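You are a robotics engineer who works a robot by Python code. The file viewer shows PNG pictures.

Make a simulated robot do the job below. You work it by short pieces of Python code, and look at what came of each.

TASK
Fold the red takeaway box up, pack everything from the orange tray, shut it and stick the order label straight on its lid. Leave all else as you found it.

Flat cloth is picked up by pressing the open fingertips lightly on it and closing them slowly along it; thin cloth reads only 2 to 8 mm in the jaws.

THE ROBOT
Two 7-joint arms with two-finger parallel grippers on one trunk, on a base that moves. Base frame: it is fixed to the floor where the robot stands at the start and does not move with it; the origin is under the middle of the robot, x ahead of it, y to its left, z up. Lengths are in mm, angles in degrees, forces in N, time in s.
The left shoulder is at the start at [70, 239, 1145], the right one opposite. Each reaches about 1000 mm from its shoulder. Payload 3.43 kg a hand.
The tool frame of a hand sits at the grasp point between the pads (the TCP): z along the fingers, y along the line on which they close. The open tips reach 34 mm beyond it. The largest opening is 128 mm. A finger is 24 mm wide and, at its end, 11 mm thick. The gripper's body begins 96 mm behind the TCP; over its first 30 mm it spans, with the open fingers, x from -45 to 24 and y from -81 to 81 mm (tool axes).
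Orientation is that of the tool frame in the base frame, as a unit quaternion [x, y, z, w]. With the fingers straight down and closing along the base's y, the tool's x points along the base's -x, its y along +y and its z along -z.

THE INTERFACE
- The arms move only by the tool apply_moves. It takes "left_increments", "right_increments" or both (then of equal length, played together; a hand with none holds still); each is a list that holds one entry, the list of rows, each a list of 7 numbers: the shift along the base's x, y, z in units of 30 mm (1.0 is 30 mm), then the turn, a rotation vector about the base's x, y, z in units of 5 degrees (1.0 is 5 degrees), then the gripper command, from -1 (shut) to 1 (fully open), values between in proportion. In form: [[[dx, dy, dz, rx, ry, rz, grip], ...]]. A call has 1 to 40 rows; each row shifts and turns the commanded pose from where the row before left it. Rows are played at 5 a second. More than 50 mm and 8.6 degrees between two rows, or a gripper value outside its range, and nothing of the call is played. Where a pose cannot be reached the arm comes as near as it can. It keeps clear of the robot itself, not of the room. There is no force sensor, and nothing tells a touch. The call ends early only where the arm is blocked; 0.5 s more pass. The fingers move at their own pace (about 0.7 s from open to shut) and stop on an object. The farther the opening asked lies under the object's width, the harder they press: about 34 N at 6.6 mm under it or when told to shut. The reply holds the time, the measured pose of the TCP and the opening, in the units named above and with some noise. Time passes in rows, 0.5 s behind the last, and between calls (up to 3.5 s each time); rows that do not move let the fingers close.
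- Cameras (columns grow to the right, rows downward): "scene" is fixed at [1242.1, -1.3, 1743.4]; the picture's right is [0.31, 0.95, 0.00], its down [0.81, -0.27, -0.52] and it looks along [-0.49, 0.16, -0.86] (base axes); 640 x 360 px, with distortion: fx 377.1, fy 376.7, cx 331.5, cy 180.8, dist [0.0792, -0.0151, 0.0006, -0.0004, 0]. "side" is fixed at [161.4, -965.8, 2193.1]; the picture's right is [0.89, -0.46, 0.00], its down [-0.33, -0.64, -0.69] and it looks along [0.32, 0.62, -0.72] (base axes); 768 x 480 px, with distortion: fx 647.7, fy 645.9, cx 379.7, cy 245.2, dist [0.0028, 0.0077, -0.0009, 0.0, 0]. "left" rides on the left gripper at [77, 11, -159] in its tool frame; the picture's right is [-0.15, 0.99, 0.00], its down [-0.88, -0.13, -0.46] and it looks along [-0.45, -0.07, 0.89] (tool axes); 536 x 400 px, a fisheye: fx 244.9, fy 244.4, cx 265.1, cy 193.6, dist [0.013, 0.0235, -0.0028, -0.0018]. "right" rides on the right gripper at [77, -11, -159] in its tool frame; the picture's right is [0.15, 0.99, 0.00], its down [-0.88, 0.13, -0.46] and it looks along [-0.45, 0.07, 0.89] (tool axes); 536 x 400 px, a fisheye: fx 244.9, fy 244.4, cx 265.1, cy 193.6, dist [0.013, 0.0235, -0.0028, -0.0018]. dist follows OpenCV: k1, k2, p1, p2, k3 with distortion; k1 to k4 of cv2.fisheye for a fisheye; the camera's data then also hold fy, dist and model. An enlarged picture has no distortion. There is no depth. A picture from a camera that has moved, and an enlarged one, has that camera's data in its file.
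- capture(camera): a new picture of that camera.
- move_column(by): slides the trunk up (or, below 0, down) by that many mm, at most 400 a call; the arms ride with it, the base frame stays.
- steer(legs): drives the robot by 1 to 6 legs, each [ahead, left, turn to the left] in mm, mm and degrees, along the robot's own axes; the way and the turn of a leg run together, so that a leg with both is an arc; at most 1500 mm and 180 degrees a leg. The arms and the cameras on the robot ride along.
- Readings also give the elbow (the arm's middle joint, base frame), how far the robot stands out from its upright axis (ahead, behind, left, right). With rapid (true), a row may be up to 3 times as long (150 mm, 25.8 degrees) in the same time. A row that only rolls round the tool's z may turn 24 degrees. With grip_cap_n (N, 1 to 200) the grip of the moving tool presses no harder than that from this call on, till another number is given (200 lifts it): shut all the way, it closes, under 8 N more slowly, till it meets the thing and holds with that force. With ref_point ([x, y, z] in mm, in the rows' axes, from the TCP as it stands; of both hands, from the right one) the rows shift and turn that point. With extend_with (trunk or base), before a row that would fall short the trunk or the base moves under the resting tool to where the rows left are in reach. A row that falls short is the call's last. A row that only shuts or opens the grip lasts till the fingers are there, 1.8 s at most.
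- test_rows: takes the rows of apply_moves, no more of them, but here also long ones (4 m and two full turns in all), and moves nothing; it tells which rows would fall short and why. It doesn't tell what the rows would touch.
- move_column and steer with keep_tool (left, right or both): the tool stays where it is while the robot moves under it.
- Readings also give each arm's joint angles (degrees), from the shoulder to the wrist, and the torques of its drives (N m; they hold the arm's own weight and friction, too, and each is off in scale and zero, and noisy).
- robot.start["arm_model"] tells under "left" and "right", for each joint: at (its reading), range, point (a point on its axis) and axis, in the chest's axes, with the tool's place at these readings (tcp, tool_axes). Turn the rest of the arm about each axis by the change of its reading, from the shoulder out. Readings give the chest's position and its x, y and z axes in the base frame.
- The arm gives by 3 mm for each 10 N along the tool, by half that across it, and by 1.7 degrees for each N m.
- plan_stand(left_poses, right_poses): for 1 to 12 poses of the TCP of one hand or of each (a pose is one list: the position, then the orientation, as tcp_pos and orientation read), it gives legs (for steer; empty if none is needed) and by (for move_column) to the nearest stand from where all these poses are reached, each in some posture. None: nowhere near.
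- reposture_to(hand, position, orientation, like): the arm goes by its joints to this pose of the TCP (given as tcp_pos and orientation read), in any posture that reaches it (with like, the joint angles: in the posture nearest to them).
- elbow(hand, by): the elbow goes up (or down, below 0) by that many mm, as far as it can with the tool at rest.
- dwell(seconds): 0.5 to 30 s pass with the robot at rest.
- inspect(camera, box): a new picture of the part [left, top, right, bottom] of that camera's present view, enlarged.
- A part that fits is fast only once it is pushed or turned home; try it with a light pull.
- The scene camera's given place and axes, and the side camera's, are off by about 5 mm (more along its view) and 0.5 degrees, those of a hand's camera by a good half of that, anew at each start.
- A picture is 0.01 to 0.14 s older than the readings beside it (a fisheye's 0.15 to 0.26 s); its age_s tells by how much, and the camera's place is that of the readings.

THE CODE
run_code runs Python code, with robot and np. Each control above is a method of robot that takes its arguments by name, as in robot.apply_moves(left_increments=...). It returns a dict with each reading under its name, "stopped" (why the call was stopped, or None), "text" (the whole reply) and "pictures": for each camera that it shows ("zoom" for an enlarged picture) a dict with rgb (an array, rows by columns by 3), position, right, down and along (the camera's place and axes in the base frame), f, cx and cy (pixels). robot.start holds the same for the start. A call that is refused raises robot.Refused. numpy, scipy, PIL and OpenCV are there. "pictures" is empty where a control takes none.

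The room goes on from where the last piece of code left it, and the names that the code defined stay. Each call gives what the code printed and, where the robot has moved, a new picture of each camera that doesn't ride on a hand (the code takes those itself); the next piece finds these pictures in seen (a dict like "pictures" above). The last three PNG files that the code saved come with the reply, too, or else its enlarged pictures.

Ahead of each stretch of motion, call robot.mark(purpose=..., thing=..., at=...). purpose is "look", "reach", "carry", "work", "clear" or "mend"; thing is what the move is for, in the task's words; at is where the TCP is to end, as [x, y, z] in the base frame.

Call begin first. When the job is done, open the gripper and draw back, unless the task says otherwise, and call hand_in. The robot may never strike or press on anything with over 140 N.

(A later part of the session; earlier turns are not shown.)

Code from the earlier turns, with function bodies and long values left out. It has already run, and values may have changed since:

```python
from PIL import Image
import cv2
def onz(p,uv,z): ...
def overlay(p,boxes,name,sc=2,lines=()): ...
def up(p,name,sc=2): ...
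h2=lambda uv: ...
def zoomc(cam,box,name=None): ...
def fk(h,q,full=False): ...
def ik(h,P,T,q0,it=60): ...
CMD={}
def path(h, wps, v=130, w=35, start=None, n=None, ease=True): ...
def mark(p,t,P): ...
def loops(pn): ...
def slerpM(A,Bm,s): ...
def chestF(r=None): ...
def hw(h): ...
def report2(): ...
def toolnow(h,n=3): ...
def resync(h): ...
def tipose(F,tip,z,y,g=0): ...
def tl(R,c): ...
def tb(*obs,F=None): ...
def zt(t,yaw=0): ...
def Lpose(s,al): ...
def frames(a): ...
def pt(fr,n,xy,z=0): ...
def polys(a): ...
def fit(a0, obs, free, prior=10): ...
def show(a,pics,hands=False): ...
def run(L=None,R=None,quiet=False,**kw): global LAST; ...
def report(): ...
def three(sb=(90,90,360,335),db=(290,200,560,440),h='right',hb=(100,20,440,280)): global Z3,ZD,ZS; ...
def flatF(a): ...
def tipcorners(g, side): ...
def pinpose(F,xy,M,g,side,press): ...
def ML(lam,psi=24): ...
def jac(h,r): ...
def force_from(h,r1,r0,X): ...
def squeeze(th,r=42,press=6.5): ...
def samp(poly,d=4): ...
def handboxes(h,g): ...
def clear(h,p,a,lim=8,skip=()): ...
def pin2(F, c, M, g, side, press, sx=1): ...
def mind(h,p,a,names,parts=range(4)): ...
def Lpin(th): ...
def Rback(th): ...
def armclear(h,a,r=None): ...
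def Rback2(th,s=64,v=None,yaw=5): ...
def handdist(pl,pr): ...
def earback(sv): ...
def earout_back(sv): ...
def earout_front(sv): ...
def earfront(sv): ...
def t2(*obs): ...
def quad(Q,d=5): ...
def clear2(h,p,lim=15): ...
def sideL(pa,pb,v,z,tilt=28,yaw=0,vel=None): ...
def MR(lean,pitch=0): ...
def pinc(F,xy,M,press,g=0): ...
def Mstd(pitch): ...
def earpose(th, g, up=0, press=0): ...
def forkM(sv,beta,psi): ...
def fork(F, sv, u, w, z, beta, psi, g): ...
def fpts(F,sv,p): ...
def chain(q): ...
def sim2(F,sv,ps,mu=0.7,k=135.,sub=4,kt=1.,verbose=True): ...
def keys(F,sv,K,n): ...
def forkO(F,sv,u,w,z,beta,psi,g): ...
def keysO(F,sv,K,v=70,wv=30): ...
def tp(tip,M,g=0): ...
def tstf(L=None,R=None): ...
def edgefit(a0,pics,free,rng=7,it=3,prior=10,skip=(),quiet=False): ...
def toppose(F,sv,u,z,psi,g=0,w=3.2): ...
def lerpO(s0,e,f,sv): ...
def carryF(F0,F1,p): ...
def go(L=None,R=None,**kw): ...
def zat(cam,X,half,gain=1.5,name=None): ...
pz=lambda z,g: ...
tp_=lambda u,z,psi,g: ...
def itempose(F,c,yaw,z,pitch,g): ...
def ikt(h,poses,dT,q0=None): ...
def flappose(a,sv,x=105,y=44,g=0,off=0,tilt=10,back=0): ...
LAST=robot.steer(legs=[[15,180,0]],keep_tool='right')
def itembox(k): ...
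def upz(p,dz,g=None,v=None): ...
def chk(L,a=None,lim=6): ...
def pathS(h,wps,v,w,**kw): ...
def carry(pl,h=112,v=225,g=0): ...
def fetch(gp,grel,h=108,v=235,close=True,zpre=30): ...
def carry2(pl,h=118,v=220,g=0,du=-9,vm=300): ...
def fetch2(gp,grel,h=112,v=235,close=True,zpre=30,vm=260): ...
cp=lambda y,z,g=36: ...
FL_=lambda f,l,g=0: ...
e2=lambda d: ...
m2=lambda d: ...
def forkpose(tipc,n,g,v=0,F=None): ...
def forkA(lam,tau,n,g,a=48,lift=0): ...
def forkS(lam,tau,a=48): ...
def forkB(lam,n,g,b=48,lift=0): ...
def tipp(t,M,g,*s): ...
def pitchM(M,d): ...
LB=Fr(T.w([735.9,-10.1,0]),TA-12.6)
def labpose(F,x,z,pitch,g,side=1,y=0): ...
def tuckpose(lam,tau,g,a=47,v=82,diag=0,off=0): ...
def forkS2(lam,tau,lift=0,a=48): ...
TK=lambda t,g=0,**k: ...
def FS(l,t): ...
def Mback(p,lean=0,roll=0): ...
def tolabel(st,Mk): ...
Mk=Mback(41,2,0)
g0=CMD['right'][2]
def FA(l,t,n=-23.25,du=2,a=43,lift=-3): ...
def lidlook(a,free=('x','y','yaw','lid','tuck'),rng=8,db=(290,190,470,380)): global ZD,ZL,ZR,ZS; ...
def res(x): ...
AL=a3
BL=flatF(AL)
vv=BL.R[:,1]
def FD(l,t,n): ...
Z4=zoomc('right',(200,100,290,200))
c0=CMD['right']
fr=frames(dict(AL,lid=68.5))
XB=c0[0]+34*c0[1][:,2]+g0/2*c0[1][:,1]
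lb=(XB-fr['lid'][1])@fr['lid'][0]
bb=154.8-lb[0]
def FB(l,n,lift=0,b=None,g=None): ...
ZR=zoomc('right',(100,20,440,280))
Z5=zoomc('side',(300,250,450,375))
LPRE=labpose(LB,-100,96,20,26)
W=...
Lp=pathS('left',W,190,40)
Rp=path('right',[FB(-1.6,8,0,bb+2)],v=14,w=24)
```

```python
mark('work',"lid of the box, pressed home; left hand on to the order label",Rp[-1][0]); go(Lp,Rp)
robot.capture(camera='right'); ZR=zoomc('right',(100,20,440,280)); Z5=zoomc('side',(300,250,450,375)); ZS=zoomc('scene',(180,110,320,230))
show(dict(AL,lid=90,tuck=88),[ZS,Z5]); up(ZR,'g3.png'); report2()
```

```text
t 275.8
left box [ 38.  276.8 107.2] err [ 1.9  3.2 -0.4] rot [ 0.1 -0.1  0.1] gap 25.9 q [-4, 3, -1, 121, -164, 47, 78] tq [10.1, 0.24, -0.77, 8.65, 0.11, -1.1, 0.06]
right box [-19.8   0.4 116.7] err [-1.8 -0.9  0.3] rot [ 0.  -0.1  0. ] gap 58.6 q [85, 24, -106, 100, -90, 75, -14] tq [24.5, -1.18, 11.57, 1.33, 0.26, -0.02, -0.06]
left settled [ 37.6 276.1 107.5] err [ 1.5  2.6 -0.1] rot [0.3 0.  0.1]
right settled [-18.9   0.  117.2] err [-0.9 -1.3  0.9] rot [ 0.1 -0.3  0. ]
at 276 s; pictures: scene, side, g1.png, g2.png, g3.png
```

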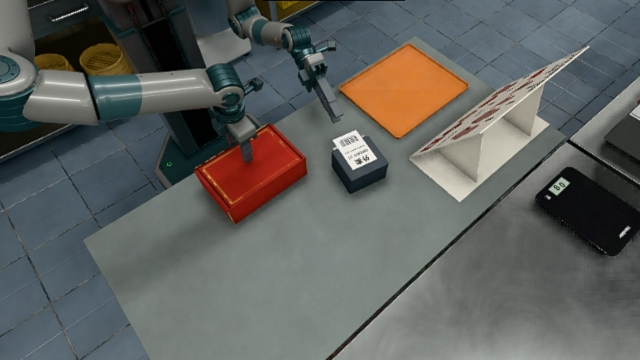

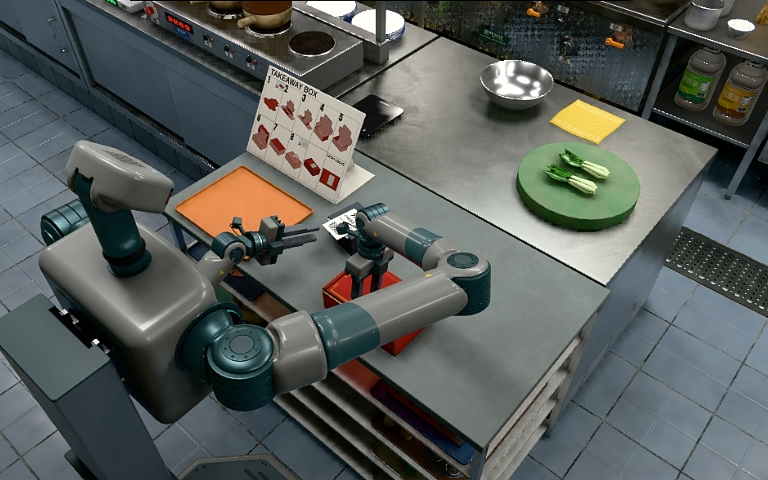

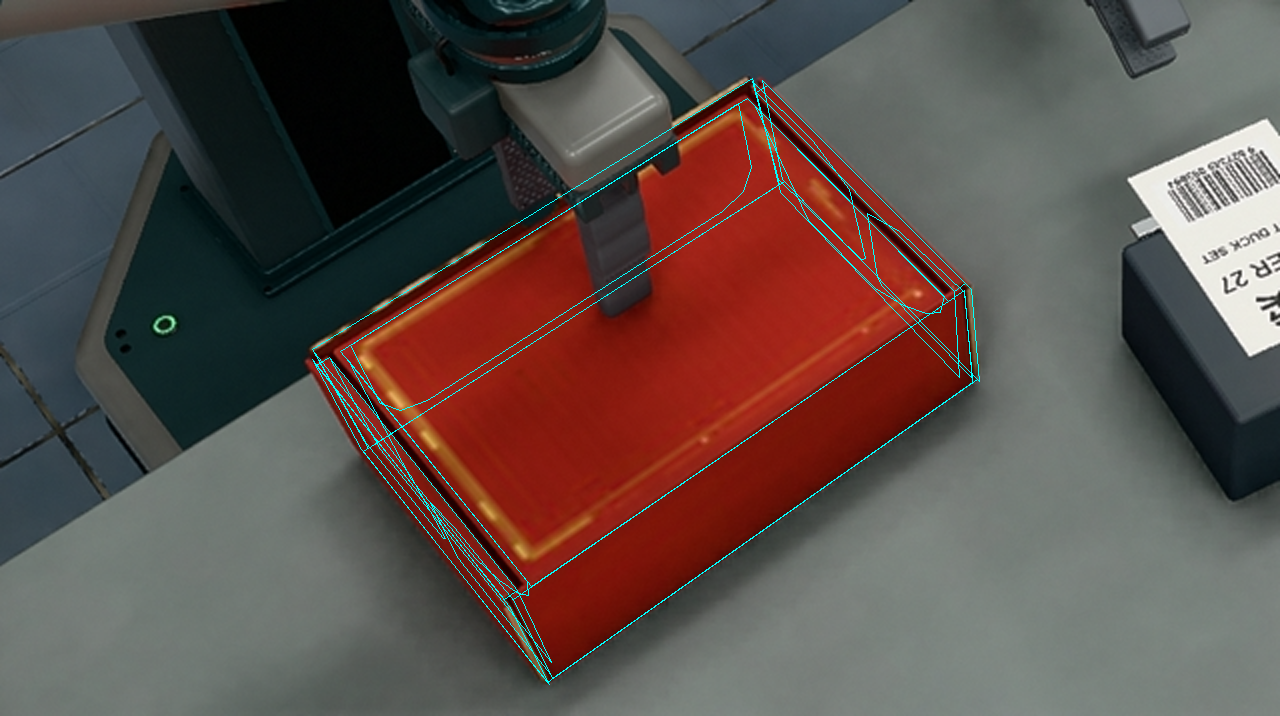

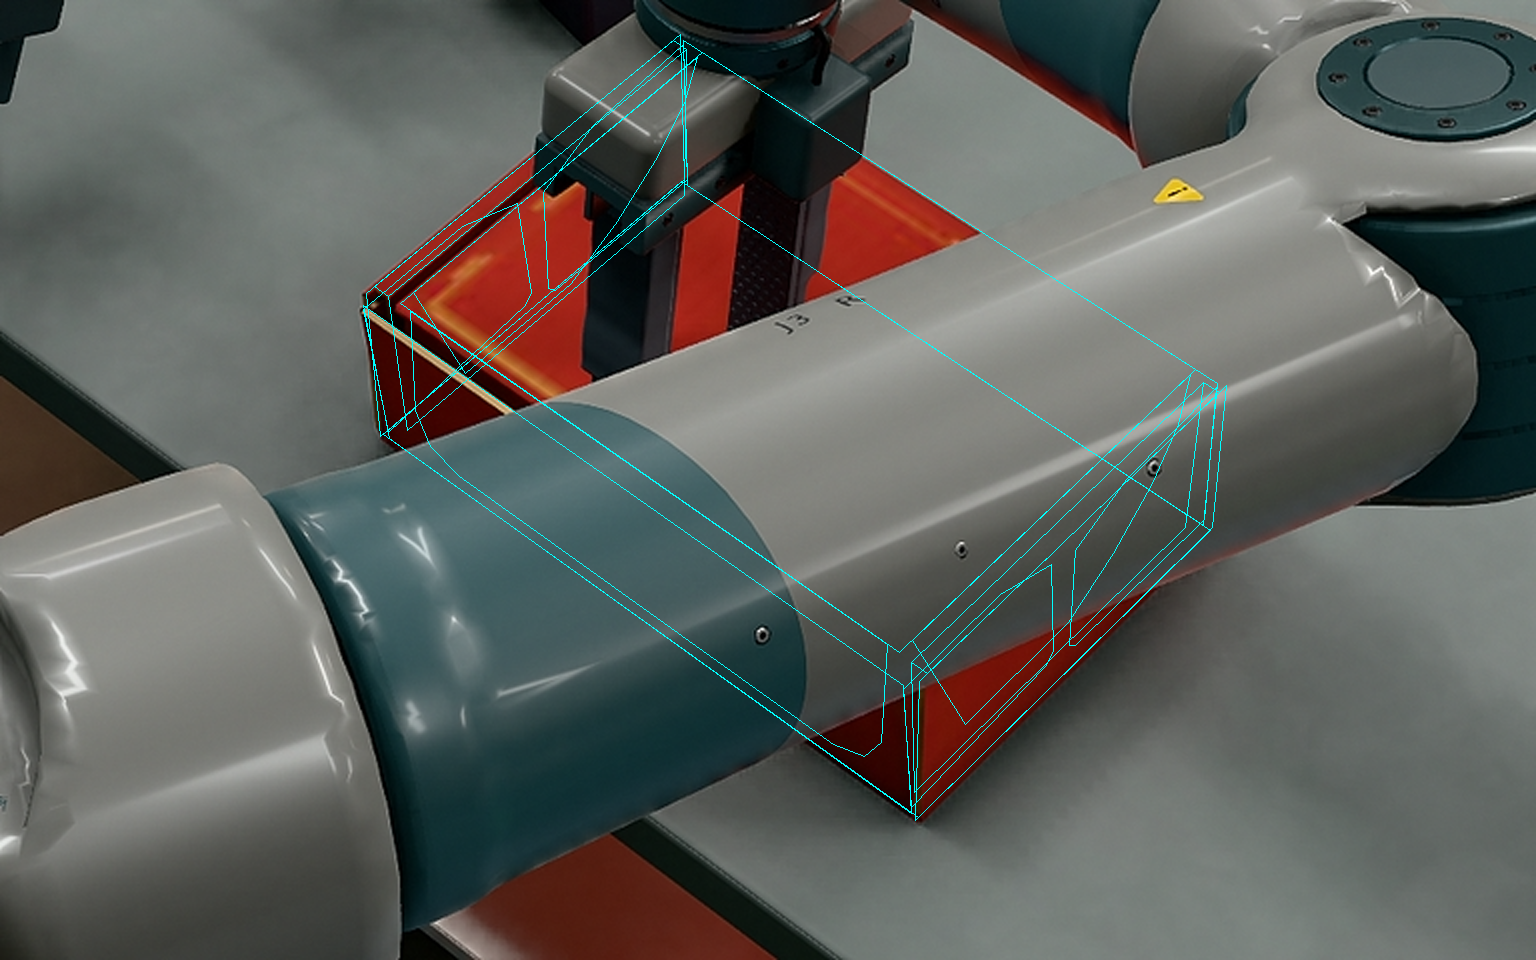

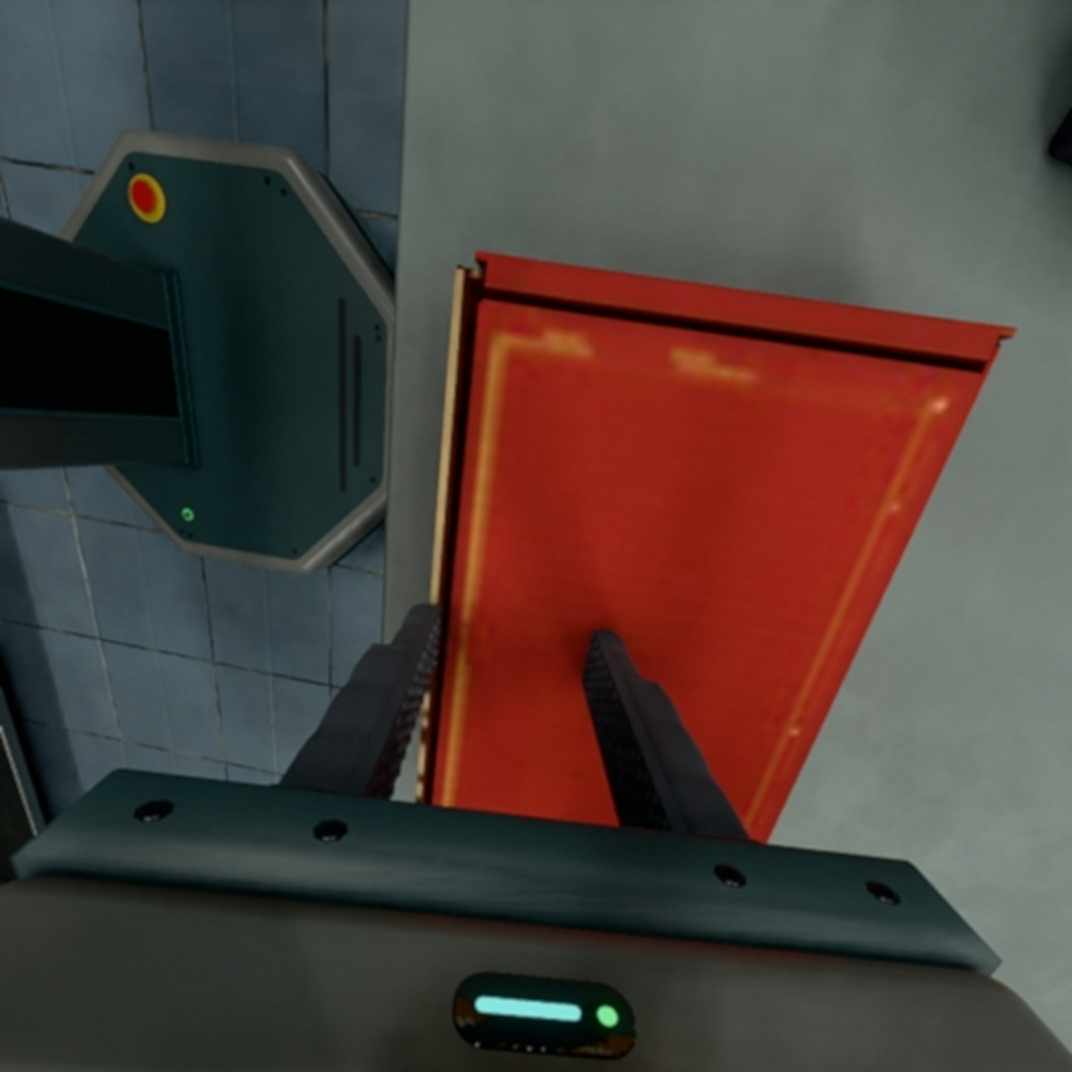

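```python
c0=CMD['right']; Rp=path('right',[(c0[0]+np.array([0,0,13.]),c0[1],g0)],v=25)
mark('clear',"lid of the box",Rp[-1][0]); go(None,Rp)
robot.capture(camera='right'); ZR=zoomc('right',(100,20,440,280)); Z5=zoomc('side',(300,250,450,375)); ZS=zoomc('scene',(180,110,320,230))
show(dict(AL,lid=90,tuck=88),[ZS,Z5]); up(ZR,'g3.png'); report2()
```

```text
t 277.0
left box [ 38.3 276.6 107.5] err [ 2.2  3.  -0.1] rot [ 0.2 -0.3  0.1] gap 25.9 q [-4, 3, -1, 121, -164, 47, 78] tq [9.45, 1.61, -0.28, 8.5, 0.22, -1.1, 0.03]
right box [-20.2   0.3 129. ] err [-2.2 -1.  -0.4] rot [0.1 0.2 0.2] gap 58.6 q [86, 24, -106, 100, -88, 76, -14] tq [27.23, 0.11, 12.89, 0.89, 0.17, 0.26, 0.1]
left settled [ 37.9 275.8 107.7] err [1.8 2.3 0.1] rot [ 0.2 -0.   0.1]
right settled [-20.6   1.6 129.2] err [-2.6  0.3 -0.1] rot [ 0.2 -0.   0.2]
at 277 s; pictures: scene, side, g1.png, g2.png, g3.png
```

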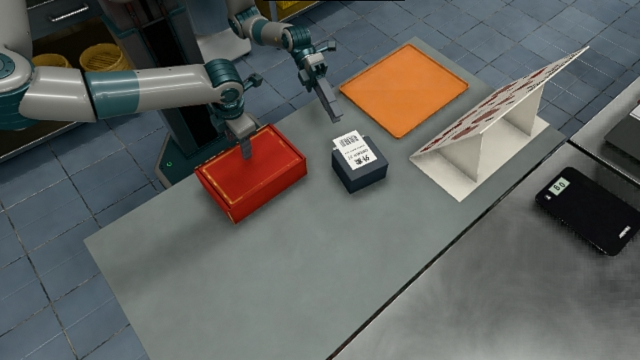

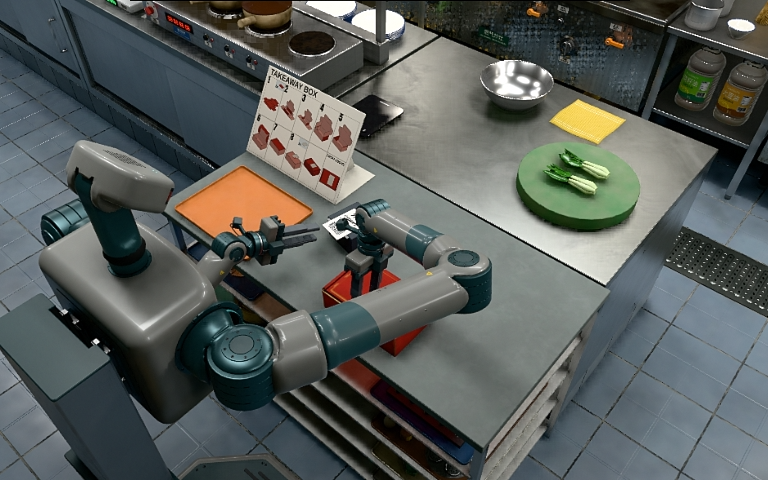

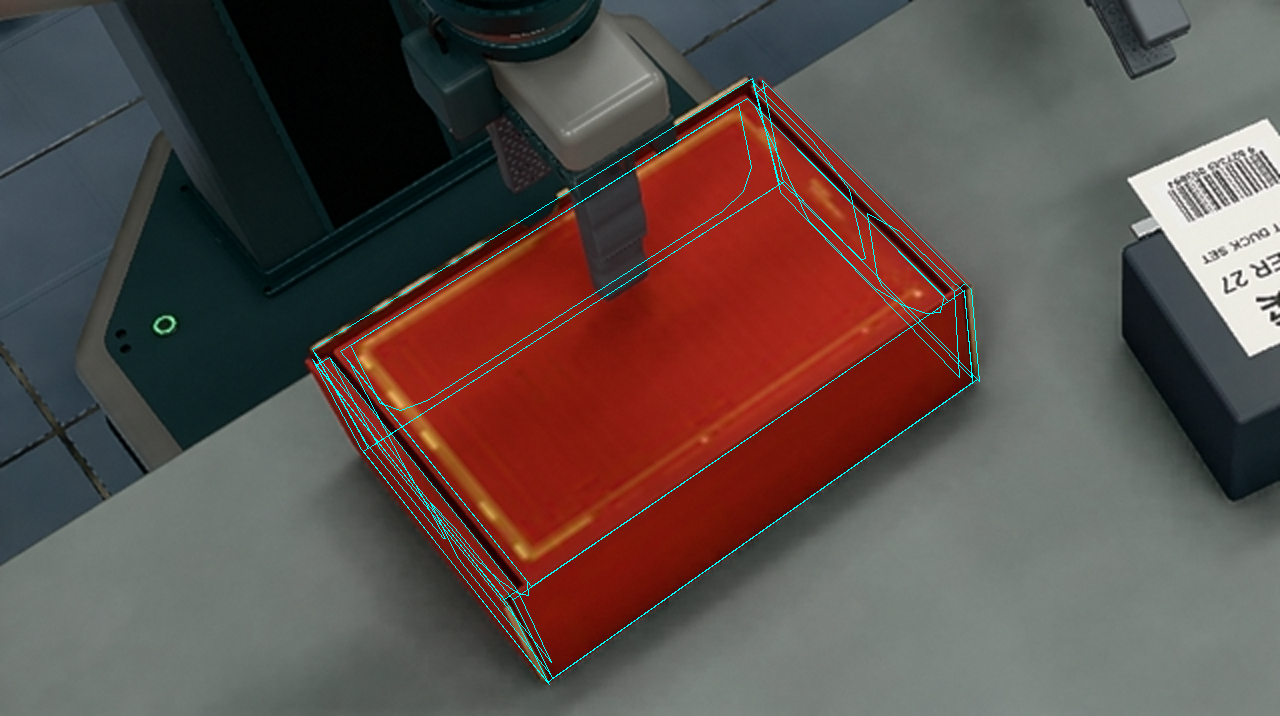

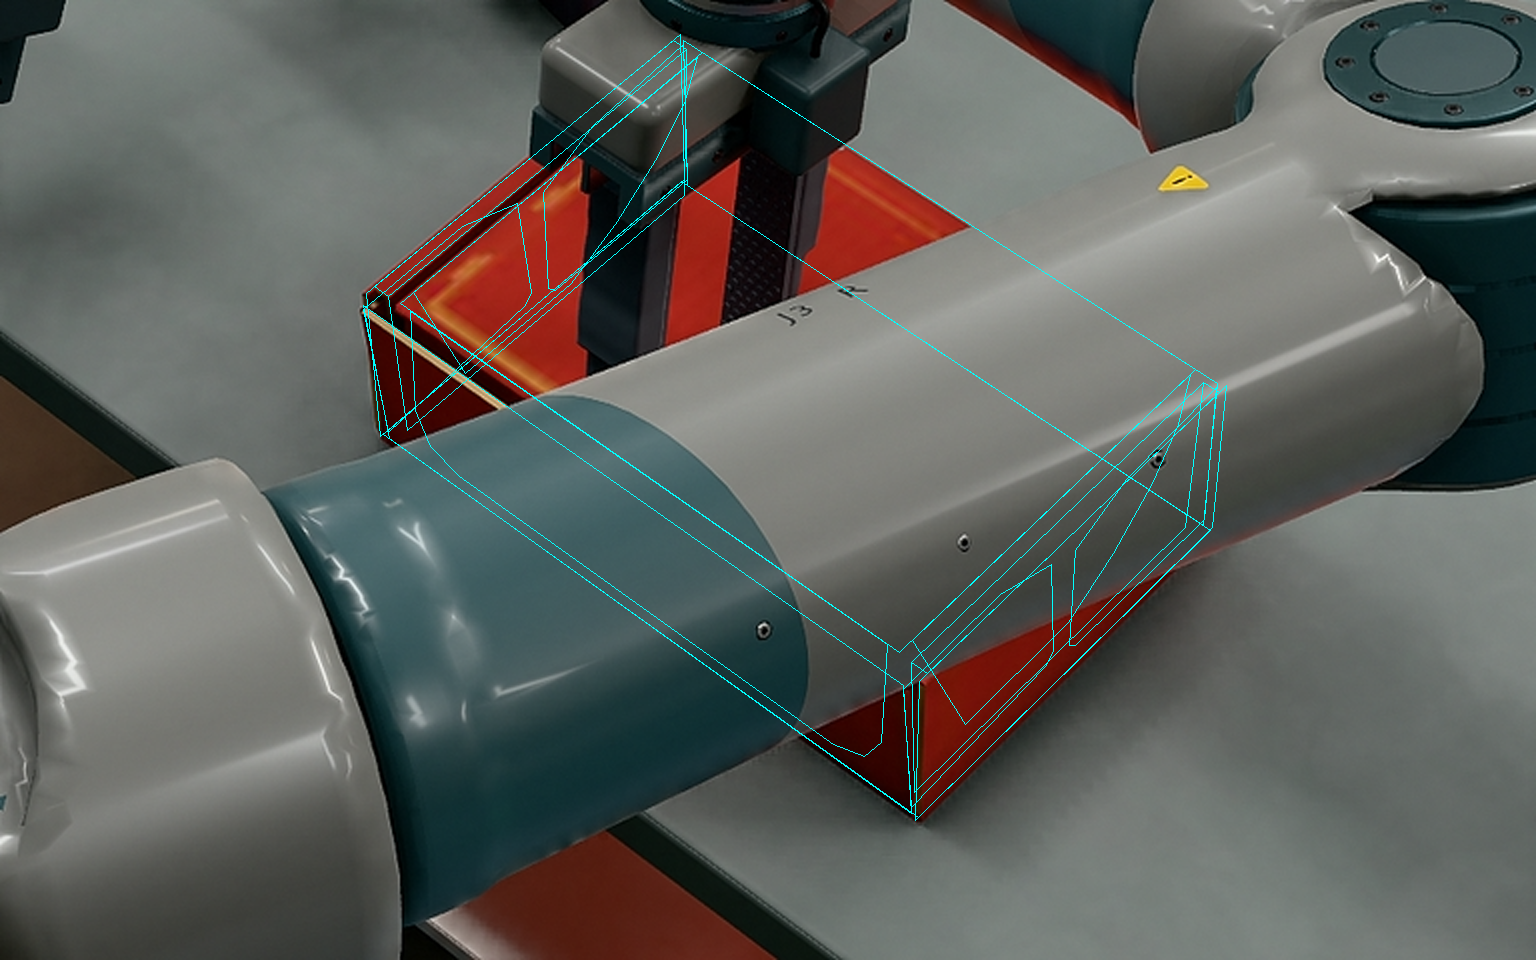

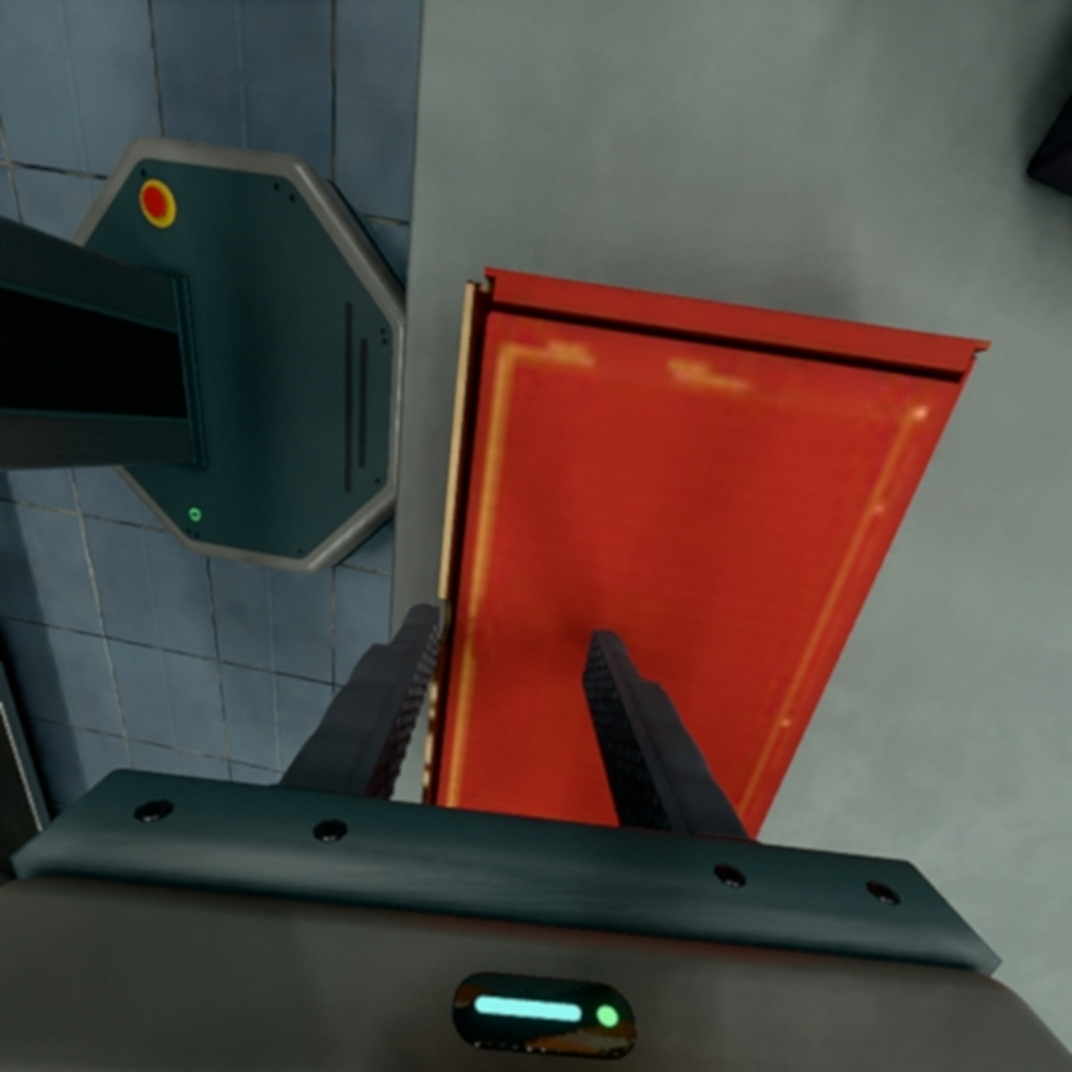

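```python
AL.update(lid=90.5,tuck=88)
ZL=zoomc('left',(150,60,390,260)); ZS2=zoomc('scene',(310,110,410,200)); 
lab=LB.w([[-57,38,73.5],[-57,-38,73.5],[57,-38,73.5],[57,38,73.5],[-57,38,73.5]])
overlay(ZL,[],'g1.png',lines=[lab]); overlay(ZS2,[],'g2.png',lines=[lab]); up(ZL,'g3.png')
W=[labpose(LB,-41,73.5,15,20),labpose(LB,-35,100,30,0),labpose(LB,-10,150,40,0),labpose(LB,-30,175,30,0),labpose(BL,-40,150,25,0),labpose(BL,-41,92,20,0),labpose(BL,-95,112,20,20)]
for k in range(1,len(W)+1): print(k,tstf(path('left',W[:k],v=150),None)[:260])
print(LAST['left_elbow'])
```

```text
1 every row is in reach
2 left hand would fall short: row 5, 6 (row 5: joint 5 at its end (1 is at the shoulder); short by 8.0 mm and 3.0 degrees; another posture of the arm reaches the last pose; with extend_with the robot looks for a place from which the rows are in reach)
3 left hand would fall short: row 5, 6, 7, 8 (row 5: the arm would meet the robot's body; short by 14.0 mm and 4.0 degrees; another posture of the arm reaches the last pose; with extend_with the robot looks for a place from which the rows are in reach)
4 left hand would fall short: row 5, 6, 7 (row 5: the arm would meet the robot's body; short by 20.0 mm and 6.0 degrees; another posture of the arm reaches the last pose; with extend_with the robot looks for a place from which the rows are in reach)
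5 left hand would fall short: row 5, 6, 7, 12, 13, 14, 15, 16, 17, 18, 19 (row 5: joint 5 at its end (1 is at the shoulder); short by 22.0 mm and 6.0 degrees; another posture of the arm reaches the last pose; with extend_with the robot looks for a place from whi
6 left hand would fall short: row 5, 6, 7, 11, 12, 13, 14, 15, 16, 17, 18 (row 5: the arm would meet the robot's body; short by 22.0 mm and 6.0 degrees; another posture of the arm reaches the last pose; with extend_with the robot looks for a place from which the
7 left hand would fall short: row 5, 6, 7, 11, 12, 13, 14, 15, 16, 17, 18 (row 5: joint 5 at its end (1 is at the shoulder); short by 22.0 mm and 7.0 degrees; another posture of the arm reaches the last pose; with extend_with the robot looks for a place from whi
[41.0, 100.8, 891.3]
at 277 s; pictures: scene, side, g1.png, g2.png, g3.png
```

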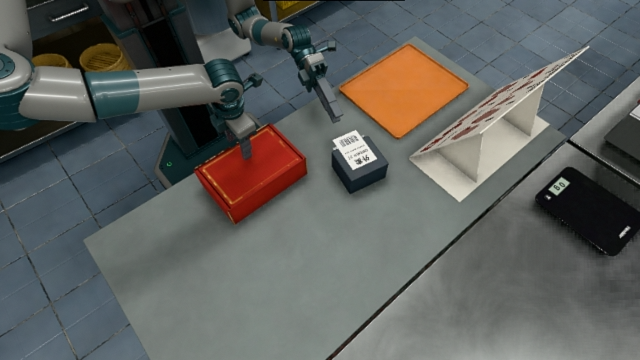

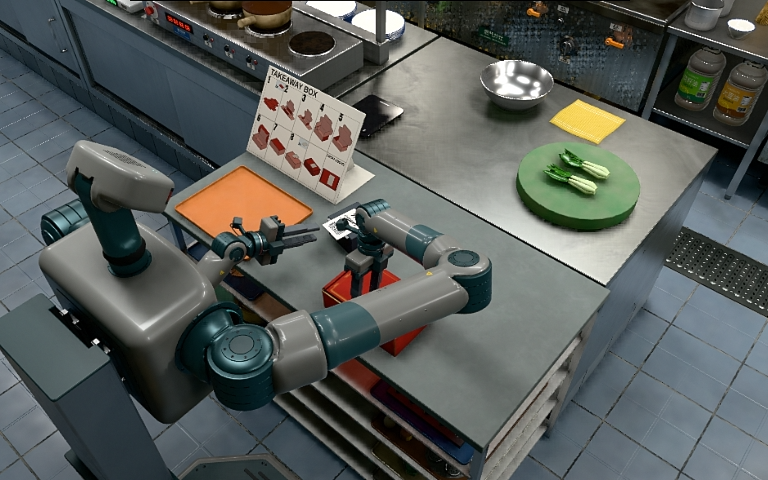

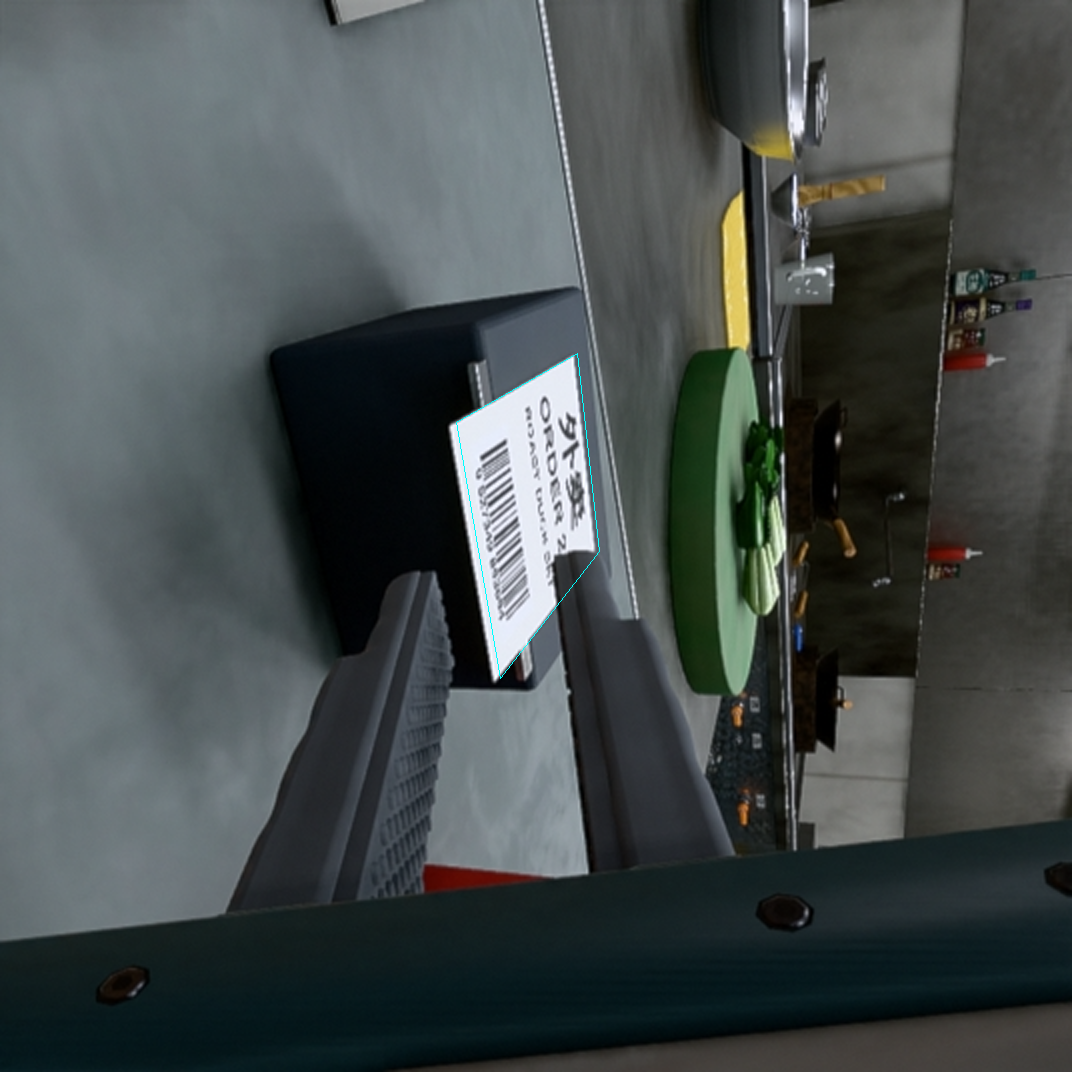

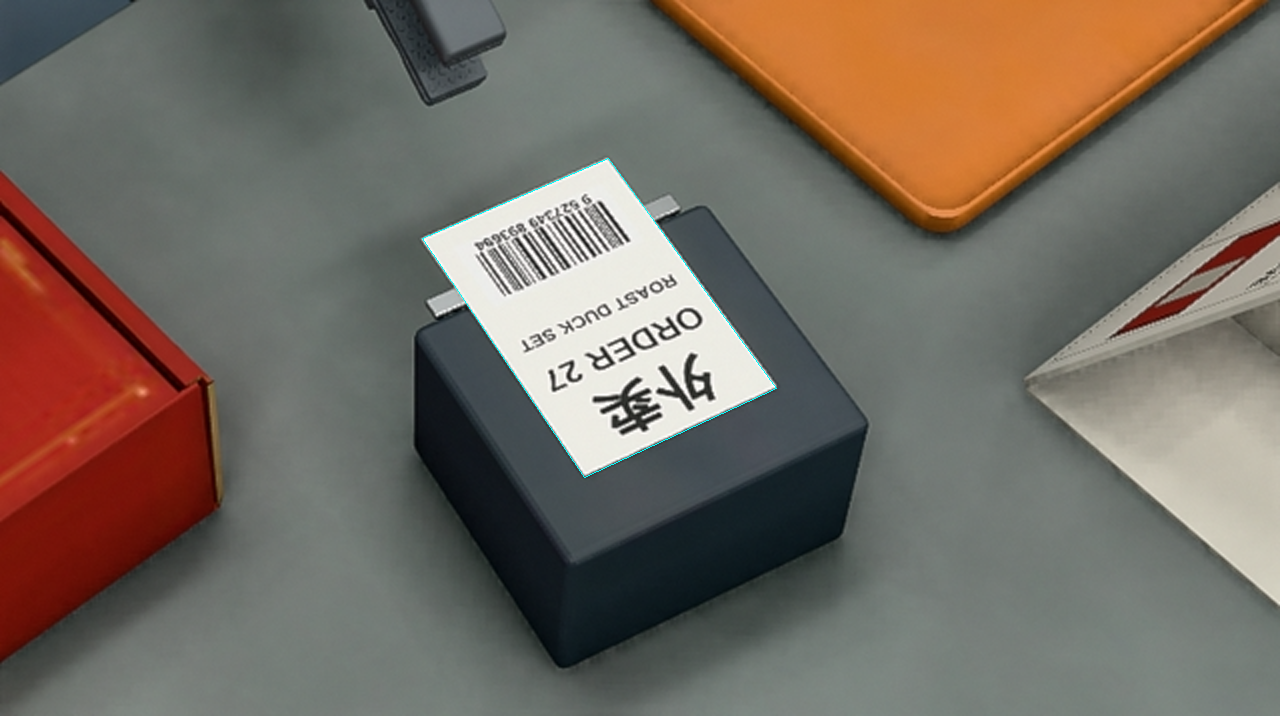

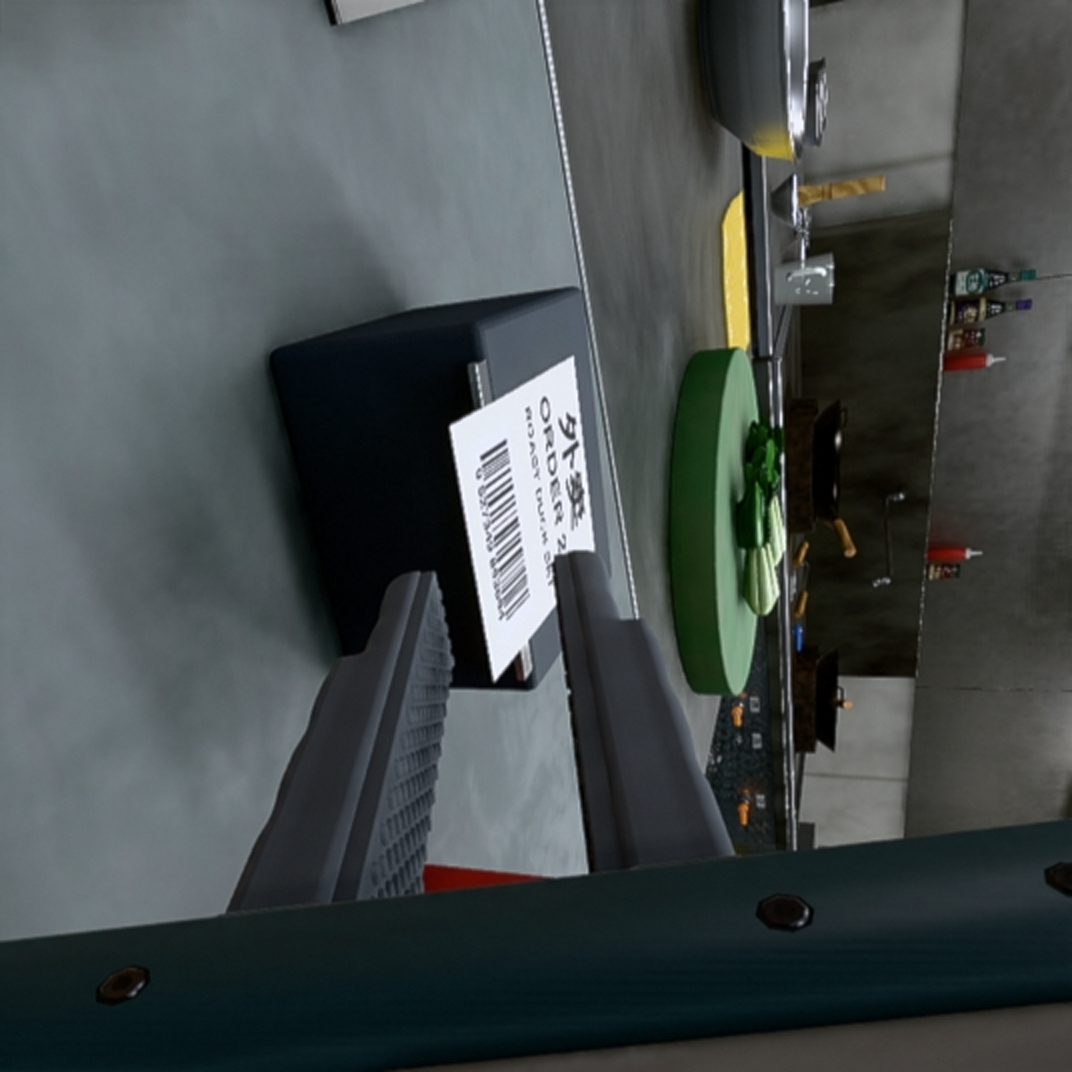

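```python
def seq(p0,yaw=0):
    return [labpose(LB,-72,77,p0,22),labpose(LB,-41,73,p0,16),labpose(LB,-41,73,p0,0),labpose(LB,-39,90,p0+12,0),labpose(LB,-25,135,30,0),labpose(LB,-30,165,28,0),labpose(BL,-40,150,22,0),labpose(BL,-41,92,18,0),labpose(BL,-95,110,18,20)]
for p0 in(8,5,3,1,-1):
    W=seq(p0); ps=path('left',W,v=120,w=30); print(p0,len(ps),tstf(ps,None)[:200])
c,Ax=chestF()
for p0 in(8,5,3,1):
    p=labpose(LB,-60,74,p0,0); q=np.array(LAST['left_joint angles'])
    for s_ in np.linspace(0,1,8)[1:]:
        pp=(CMD['left'][0]+s_*(p[0]-CMD['left'][0]),slerpM(CMD['left'][1],p[1],s_)); q,err,mg,pts=ik('left',Ax.T@(pp[0]-c),Ax.T@pp[1],q,7)
    print(p0,np.round(q),round(err))
```

```text
8 28 left hand would fall short: row 8, 9, 10, 11, 12, 13, 14, 15, 16, 17, 18, 19, 20, 21, 22 (row 8: the arm would meet the robot's body; short by 25.0 mm and 4.0 degrees; another posture of the arm reach
5 29 left hand would fall short: row 9, 10, 11, 12, 13, 14, 15, 16, 17, 18, 19, 20, 21, 22, 23 (row 9: the arm would meet the robot's body; short by 24.0 mm and 6.0 degrees; another posture of the arm reac
3 29 left hand would fall short: row 9, 10, 12, 13, 14, 15, 16, 17, 18, 19, 20, 21, 22, 23 (row 9: the arm would meet the robot's body; short by 16.0 mm and 4.0 degrees; another posture of the arm reaches 
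1 30 left hand would fall short: row 10, 11, 12, 13, 14, 15, 16, 17, 18, 19, 20, 21, 22, 23, 24 (row 10: the arm would meet the robot's body; short by 20.0 mm and 6.0 degrees; another posture of the arm re
-1 30 left hand would fall short: row 10, 11, 13, 14, 15, 16, 17, 18, 19, 20, 21, 22, 23, 24, 25 (row 10: the arm would meet the robot's body; short by 9.0 mm and 3.0 degrees; another posture of the arm rea
8 [  -3.    5.   -5.  106. -158.   22.   73.] 0
5 [  -3.    7.   -6.  104. -156.   16.   73.] 0
3 [  -4.    7.   -8.  103. -155.   12.   72.] 0
1 [  -3.    8.   -9.  101. -154.    8.   72.] 0
at 277 s; pictures: scene, side
```

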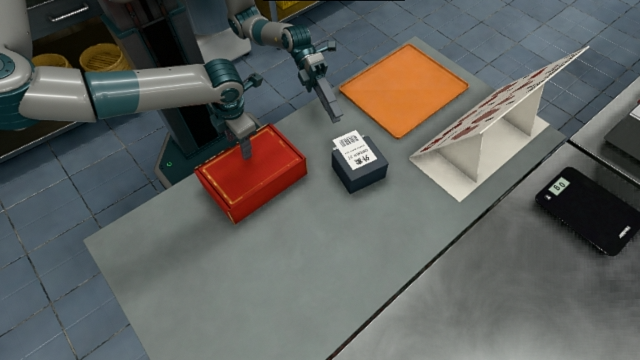

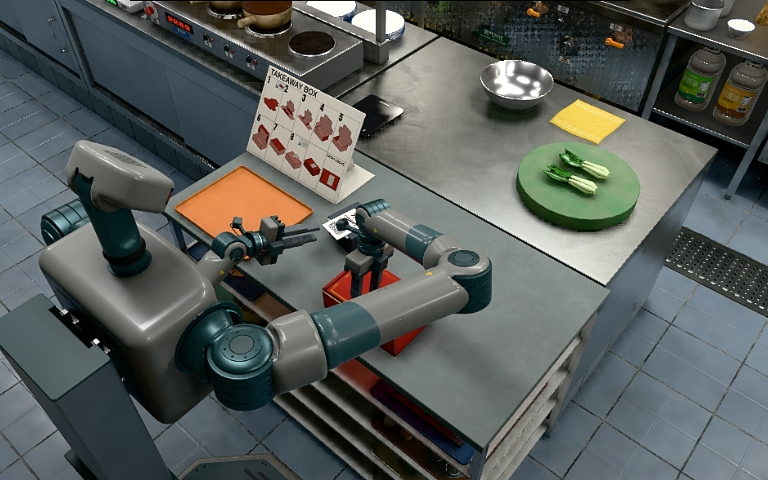

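```python
q0=np.array(LAST['left_joint angles']); c,Ax=chestF(); TG=labpose(LB,-100,96,20,26)
def ikq(p,q,dz=0,it=8):
    q=np.array(q,float)
    for _ in range(12): q,err,mg,pts=ik('left',Ax.T@(p[0]-c-[0,0,dz]),Ax.T@p[1],q,it)
    return q,err
for qg in([44,52,-89,122,-28,-60,5],[83,38,-143,124,-29,-80,39],[20,45,-55,122,-25,-45,-10],[60,50,-110,122,-30,-70,15]):
    q1,err=ikq(TG,qg); print(np.round(q1),round(err,1))
    for s_ in np.linspace(0,1,7)[1:-1]:
        p,R_=fk('left',q0+s_*(q1-q0)); P=c+Ax@p; M=Ax@R_; print('   tip',np.round(BL.l(P+34*M[:,2])),clear('left',(P,M,26),AL,30),clear2('left',(P,M,26),30),handdist((P,M,26),CMD['right'])[0])
for dz in(0,70,130):
    q=q0.copy()
    for d in np.linspace(0,dz,6): q,err=ikq(CMD['left'],q,d)
    out=[np.round(q[4:]).tolist()]
    for x,z,p0 in((-90,88,15),(-75,78,10),(-60,74,6),(-41,73,4),(-41,73,2)):
        q,err=ikq(labpose(LB,x,z,p0,0),q,dz); out.append(np.round(q[4:]).tolist())
    print(dz,out,np.round(q))
```

```text
[ 45.  51. -89. 121. -27. -59.   4.] 0.0
   tip [ 47. 127. 244.]   45
   tip [  1.  54. 334.]   -14
   tip [-20.  40. 362.]   -16
   tip [  3.  63. 324.]   -15
   tip [ 41. 131. 224.]   57
[  83.   37. -142.  121.  -27.  -77.   40.] 0.0
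   tip [ 31.  39. 309.]   -12
   tip [-77. -78. 414.]   6
   tip [-136. -115.  411.]   28
   tip [-109. -101.  321.]   39
   tip [-26.  13. 185.]   10
[ 22.  47. -59. 121. -22. -51. -17.] 0.0
   tip [ 45. 168. 213.]   87
   tip [ 19. 123. 296.]   24
   tip [ 11. 125. 332.]   23
   tip [ 32. 153. 308.]   56
   tip [ 57. 197. 223.]   113
[  61.   49. -110.  121.  -29.  -65.   17.] 0.0
   tip [ 44.  95. 267.]   18
   tip [-21.   5. 363.]   -36
   tip [-54. -19. 382.]   -11
   tip [-28.   2. 329.]   -36
   tip [ 24.  88. 218.]   32
0 [[-164.0, 47.0, 78.0], [-162.0, 37.0, 76.0], [-159.0, 26.0, 74.0], [-156.0, 18.0, 72.0], [-155.0, 14.0, 72.0], [-154.0, 10.0, 72.0]] [  -1.    7.   -9.  100. -154.   10.   72.]
70 [[-162.0, 35.0, 75.0], [-159.0, 25.0, 73.0], [-155.0, 14.0, 72.0], [-153.0, 5.0, 71.0], [-152.0, 1.0, 72.0], [-152.0, -3.0, 72.0]] [   0.   11.  -15.   87. -152.   -3.   72.]
130 [[-159.0, 25.0, 73.0], [-155.0, 14.0, 71.0], [-152.0, 2.0, 71.0], [-151.0, -7.0, 72.0], [-150.0, -11.0, 74.0], [-150.0, -15.0, 75.0]] [   4.   13.  -21.   74. -150.  -15.   75.]
at 277 s; pictures: none, as the robot has not moved
```

```python
print([l for l in LAST['text'].split('\n') if 'trunk' in l])
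mark('clear',"lid of the box; trunk raised to reach the order label",CMD['right'][0]+np.array([0,0,120.]))
LAST=robot.move_column(by=120,keep_tool='left'); print(LAST['stopped']); print(LAST['text'][:900])
report(); resync('left'); resync('right')
for p0 in(8,5,3,1):
    W=seq(p0); ps=path('left',W,v=120,w=30); print(p0,len(ps),tstf(ps,None)[:260])
```

```text
['trunk travel left (down, up): [-800.0, 140.0]']
None
time_s: 279.4
left_tcp_pos: [558.1, 248.7, 930.0]
left_orientation: [0.529, 0.624, 0.441, 0.37]
left_finger_gap: 25.9
left_joint angles: [-7.2, 5.4, -4.3, 103.0, -159.6, 26.0, 73.3]
left_joint torques: [9.55, 1.77, -0.12, 9.12, 0.13, -0.92, 0.11]
left_elbow: [13.4, 108.7, 1012.8]
right_tcp_pos: [603.3, -29.1, 1071.8]
right_orientation: [0.558, 0.827, -0.059, -0.041]
right_finger_gap: 58.6
right_joint angles: [86.7, 23.7, -106.3, 100.1, -88.1, 74.8, -14.2]
right_joint torques: [26.23, -0.91, 12.6, 0.62, 0.1, 0.25, 0.06]
right_elbow: [654.6, -341.2, 1408.1]
trunk travel left (down, up): [-920.0, 20.0]
robot x, y, heading: [71.0, -163.3, 21.9]
stands out: [647.0, 299.0, 335.0, 457.0]
chest position: [77.0, -161.7, 1440.1]
chest axes: [[0.9258, 0.3779, -0.0032], [-0.3779, 0.9259, 0.0], [0.003, 0.0012, 1.0]]
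left box [ 39.6 275.5 107.6] err [ 3.5  2.  -0. ] rot [ 0.2 -0.3  0.1] gap 25.9 q [-7, 5, -4, 103, -160, 26, 73] tq [9.55, 1.77, -0.12, 9.12, 0.13, -0.92, 0.11]
right box [-20.7   0.6 249.4] err [ -2.7  -0.7 120. ] rot [0.1 0.2 0.2] gap 58.6 q [87, 24, -106, 100, -88, 75, -14] tq [26.23, -0.91, 12.6, 0.62, 0.1, 0.25, 0.06]
8 28 every row is in reach
5 29 every row is in reach
3 29 every row is in reach
1 30 every row is in reach
at 279 s; pictures: scene, side
```

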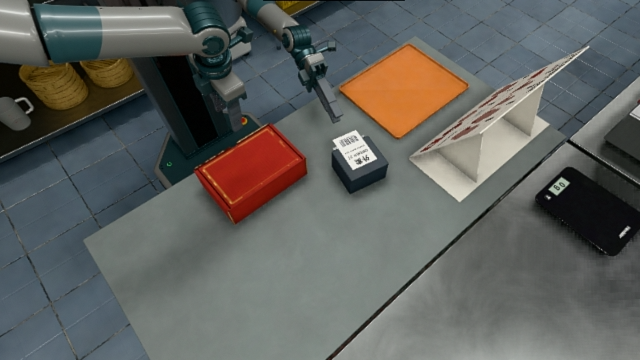

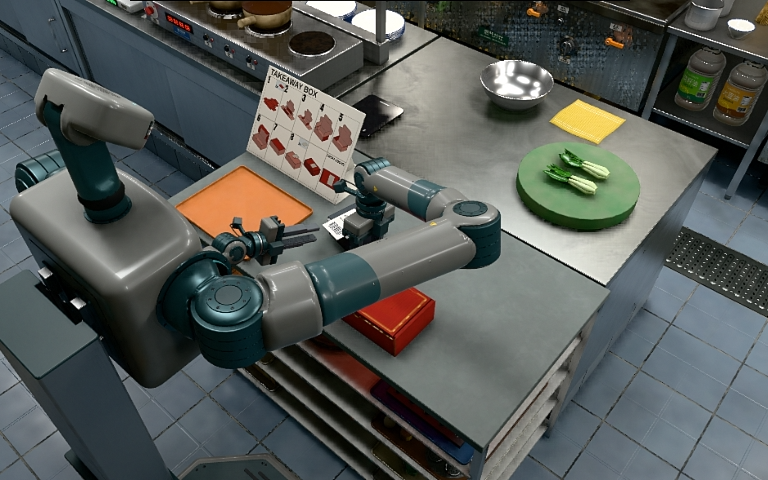

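```python
W=[labpose(LB,-84,83,10,24),labpose(LB,-66,74.2,3,20)]
Lp=path('left',W,v=60,w=16)
for p in Lp: print(LB.l(p[0]+34*p[1][:,2]),clear('left',p,AL,25),clear2('left',p,15))
mark('reach',"order label, its free end",Lp[-1][0]); go(Lp,None)
robot.capture(camera='left'); ZL=zoomc('left',(190,100,350,260)); ZS2=zoomc('scene',(310,110,410,200))
overlay(ZL,[],'g1.png',lines=[lab]); overlay(ZS2,hw('left'),'g2.png',lines=[lab]); report2()
P,M,g=toolnow('left'); print(LB.l(P+34*M[:,2]))
```

```text
[-97.9   2.5  94.1]  
[-94.    1.7  90.3]  
[-89.3   0.9  86.7]  
[-84.1   0.   83.1]  
[-77.8  -0.4  79.5]  
[-70.2  -0.2  76. ] house/table 22 
[-66.    0.   74.2] house/table 16 tip+/label 14, tip-/label 13
t 281.4
left box [ 68.9 267.   75.8] err [ 1.5  0.2 -0.2] rot [ 0.  -0.  -0.1] gap 20.0 q [-1, 14, -21, 82, -138, -12, 63] tq [11.59, 3.86, 1.92, 8.19, -0.16, -0.88, 0.15]
right box [-20.8   0.6 249.8] err [-0.6  0.2  1. ] rot [-0.   0.1  0. ] gap 58.6 q [87, 24, -106, 100, -88, 75, -14] tq [26.48, -0.53, 12.73, 0.38, 0.17, 0.21, -0.01]
left settled [ 67.9 267.   77.7] err [0.5 0.2 1.7] rot [ 0.  -0.   0.1]
right settled [-20.3   0.5 249.3] err [-0.1  0.1  0.5] rot [ 0. -0.  0.]
[-65.5   0.3  75.9]
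at 281 s; pictures: scene, side, g1.png, g2.png
```

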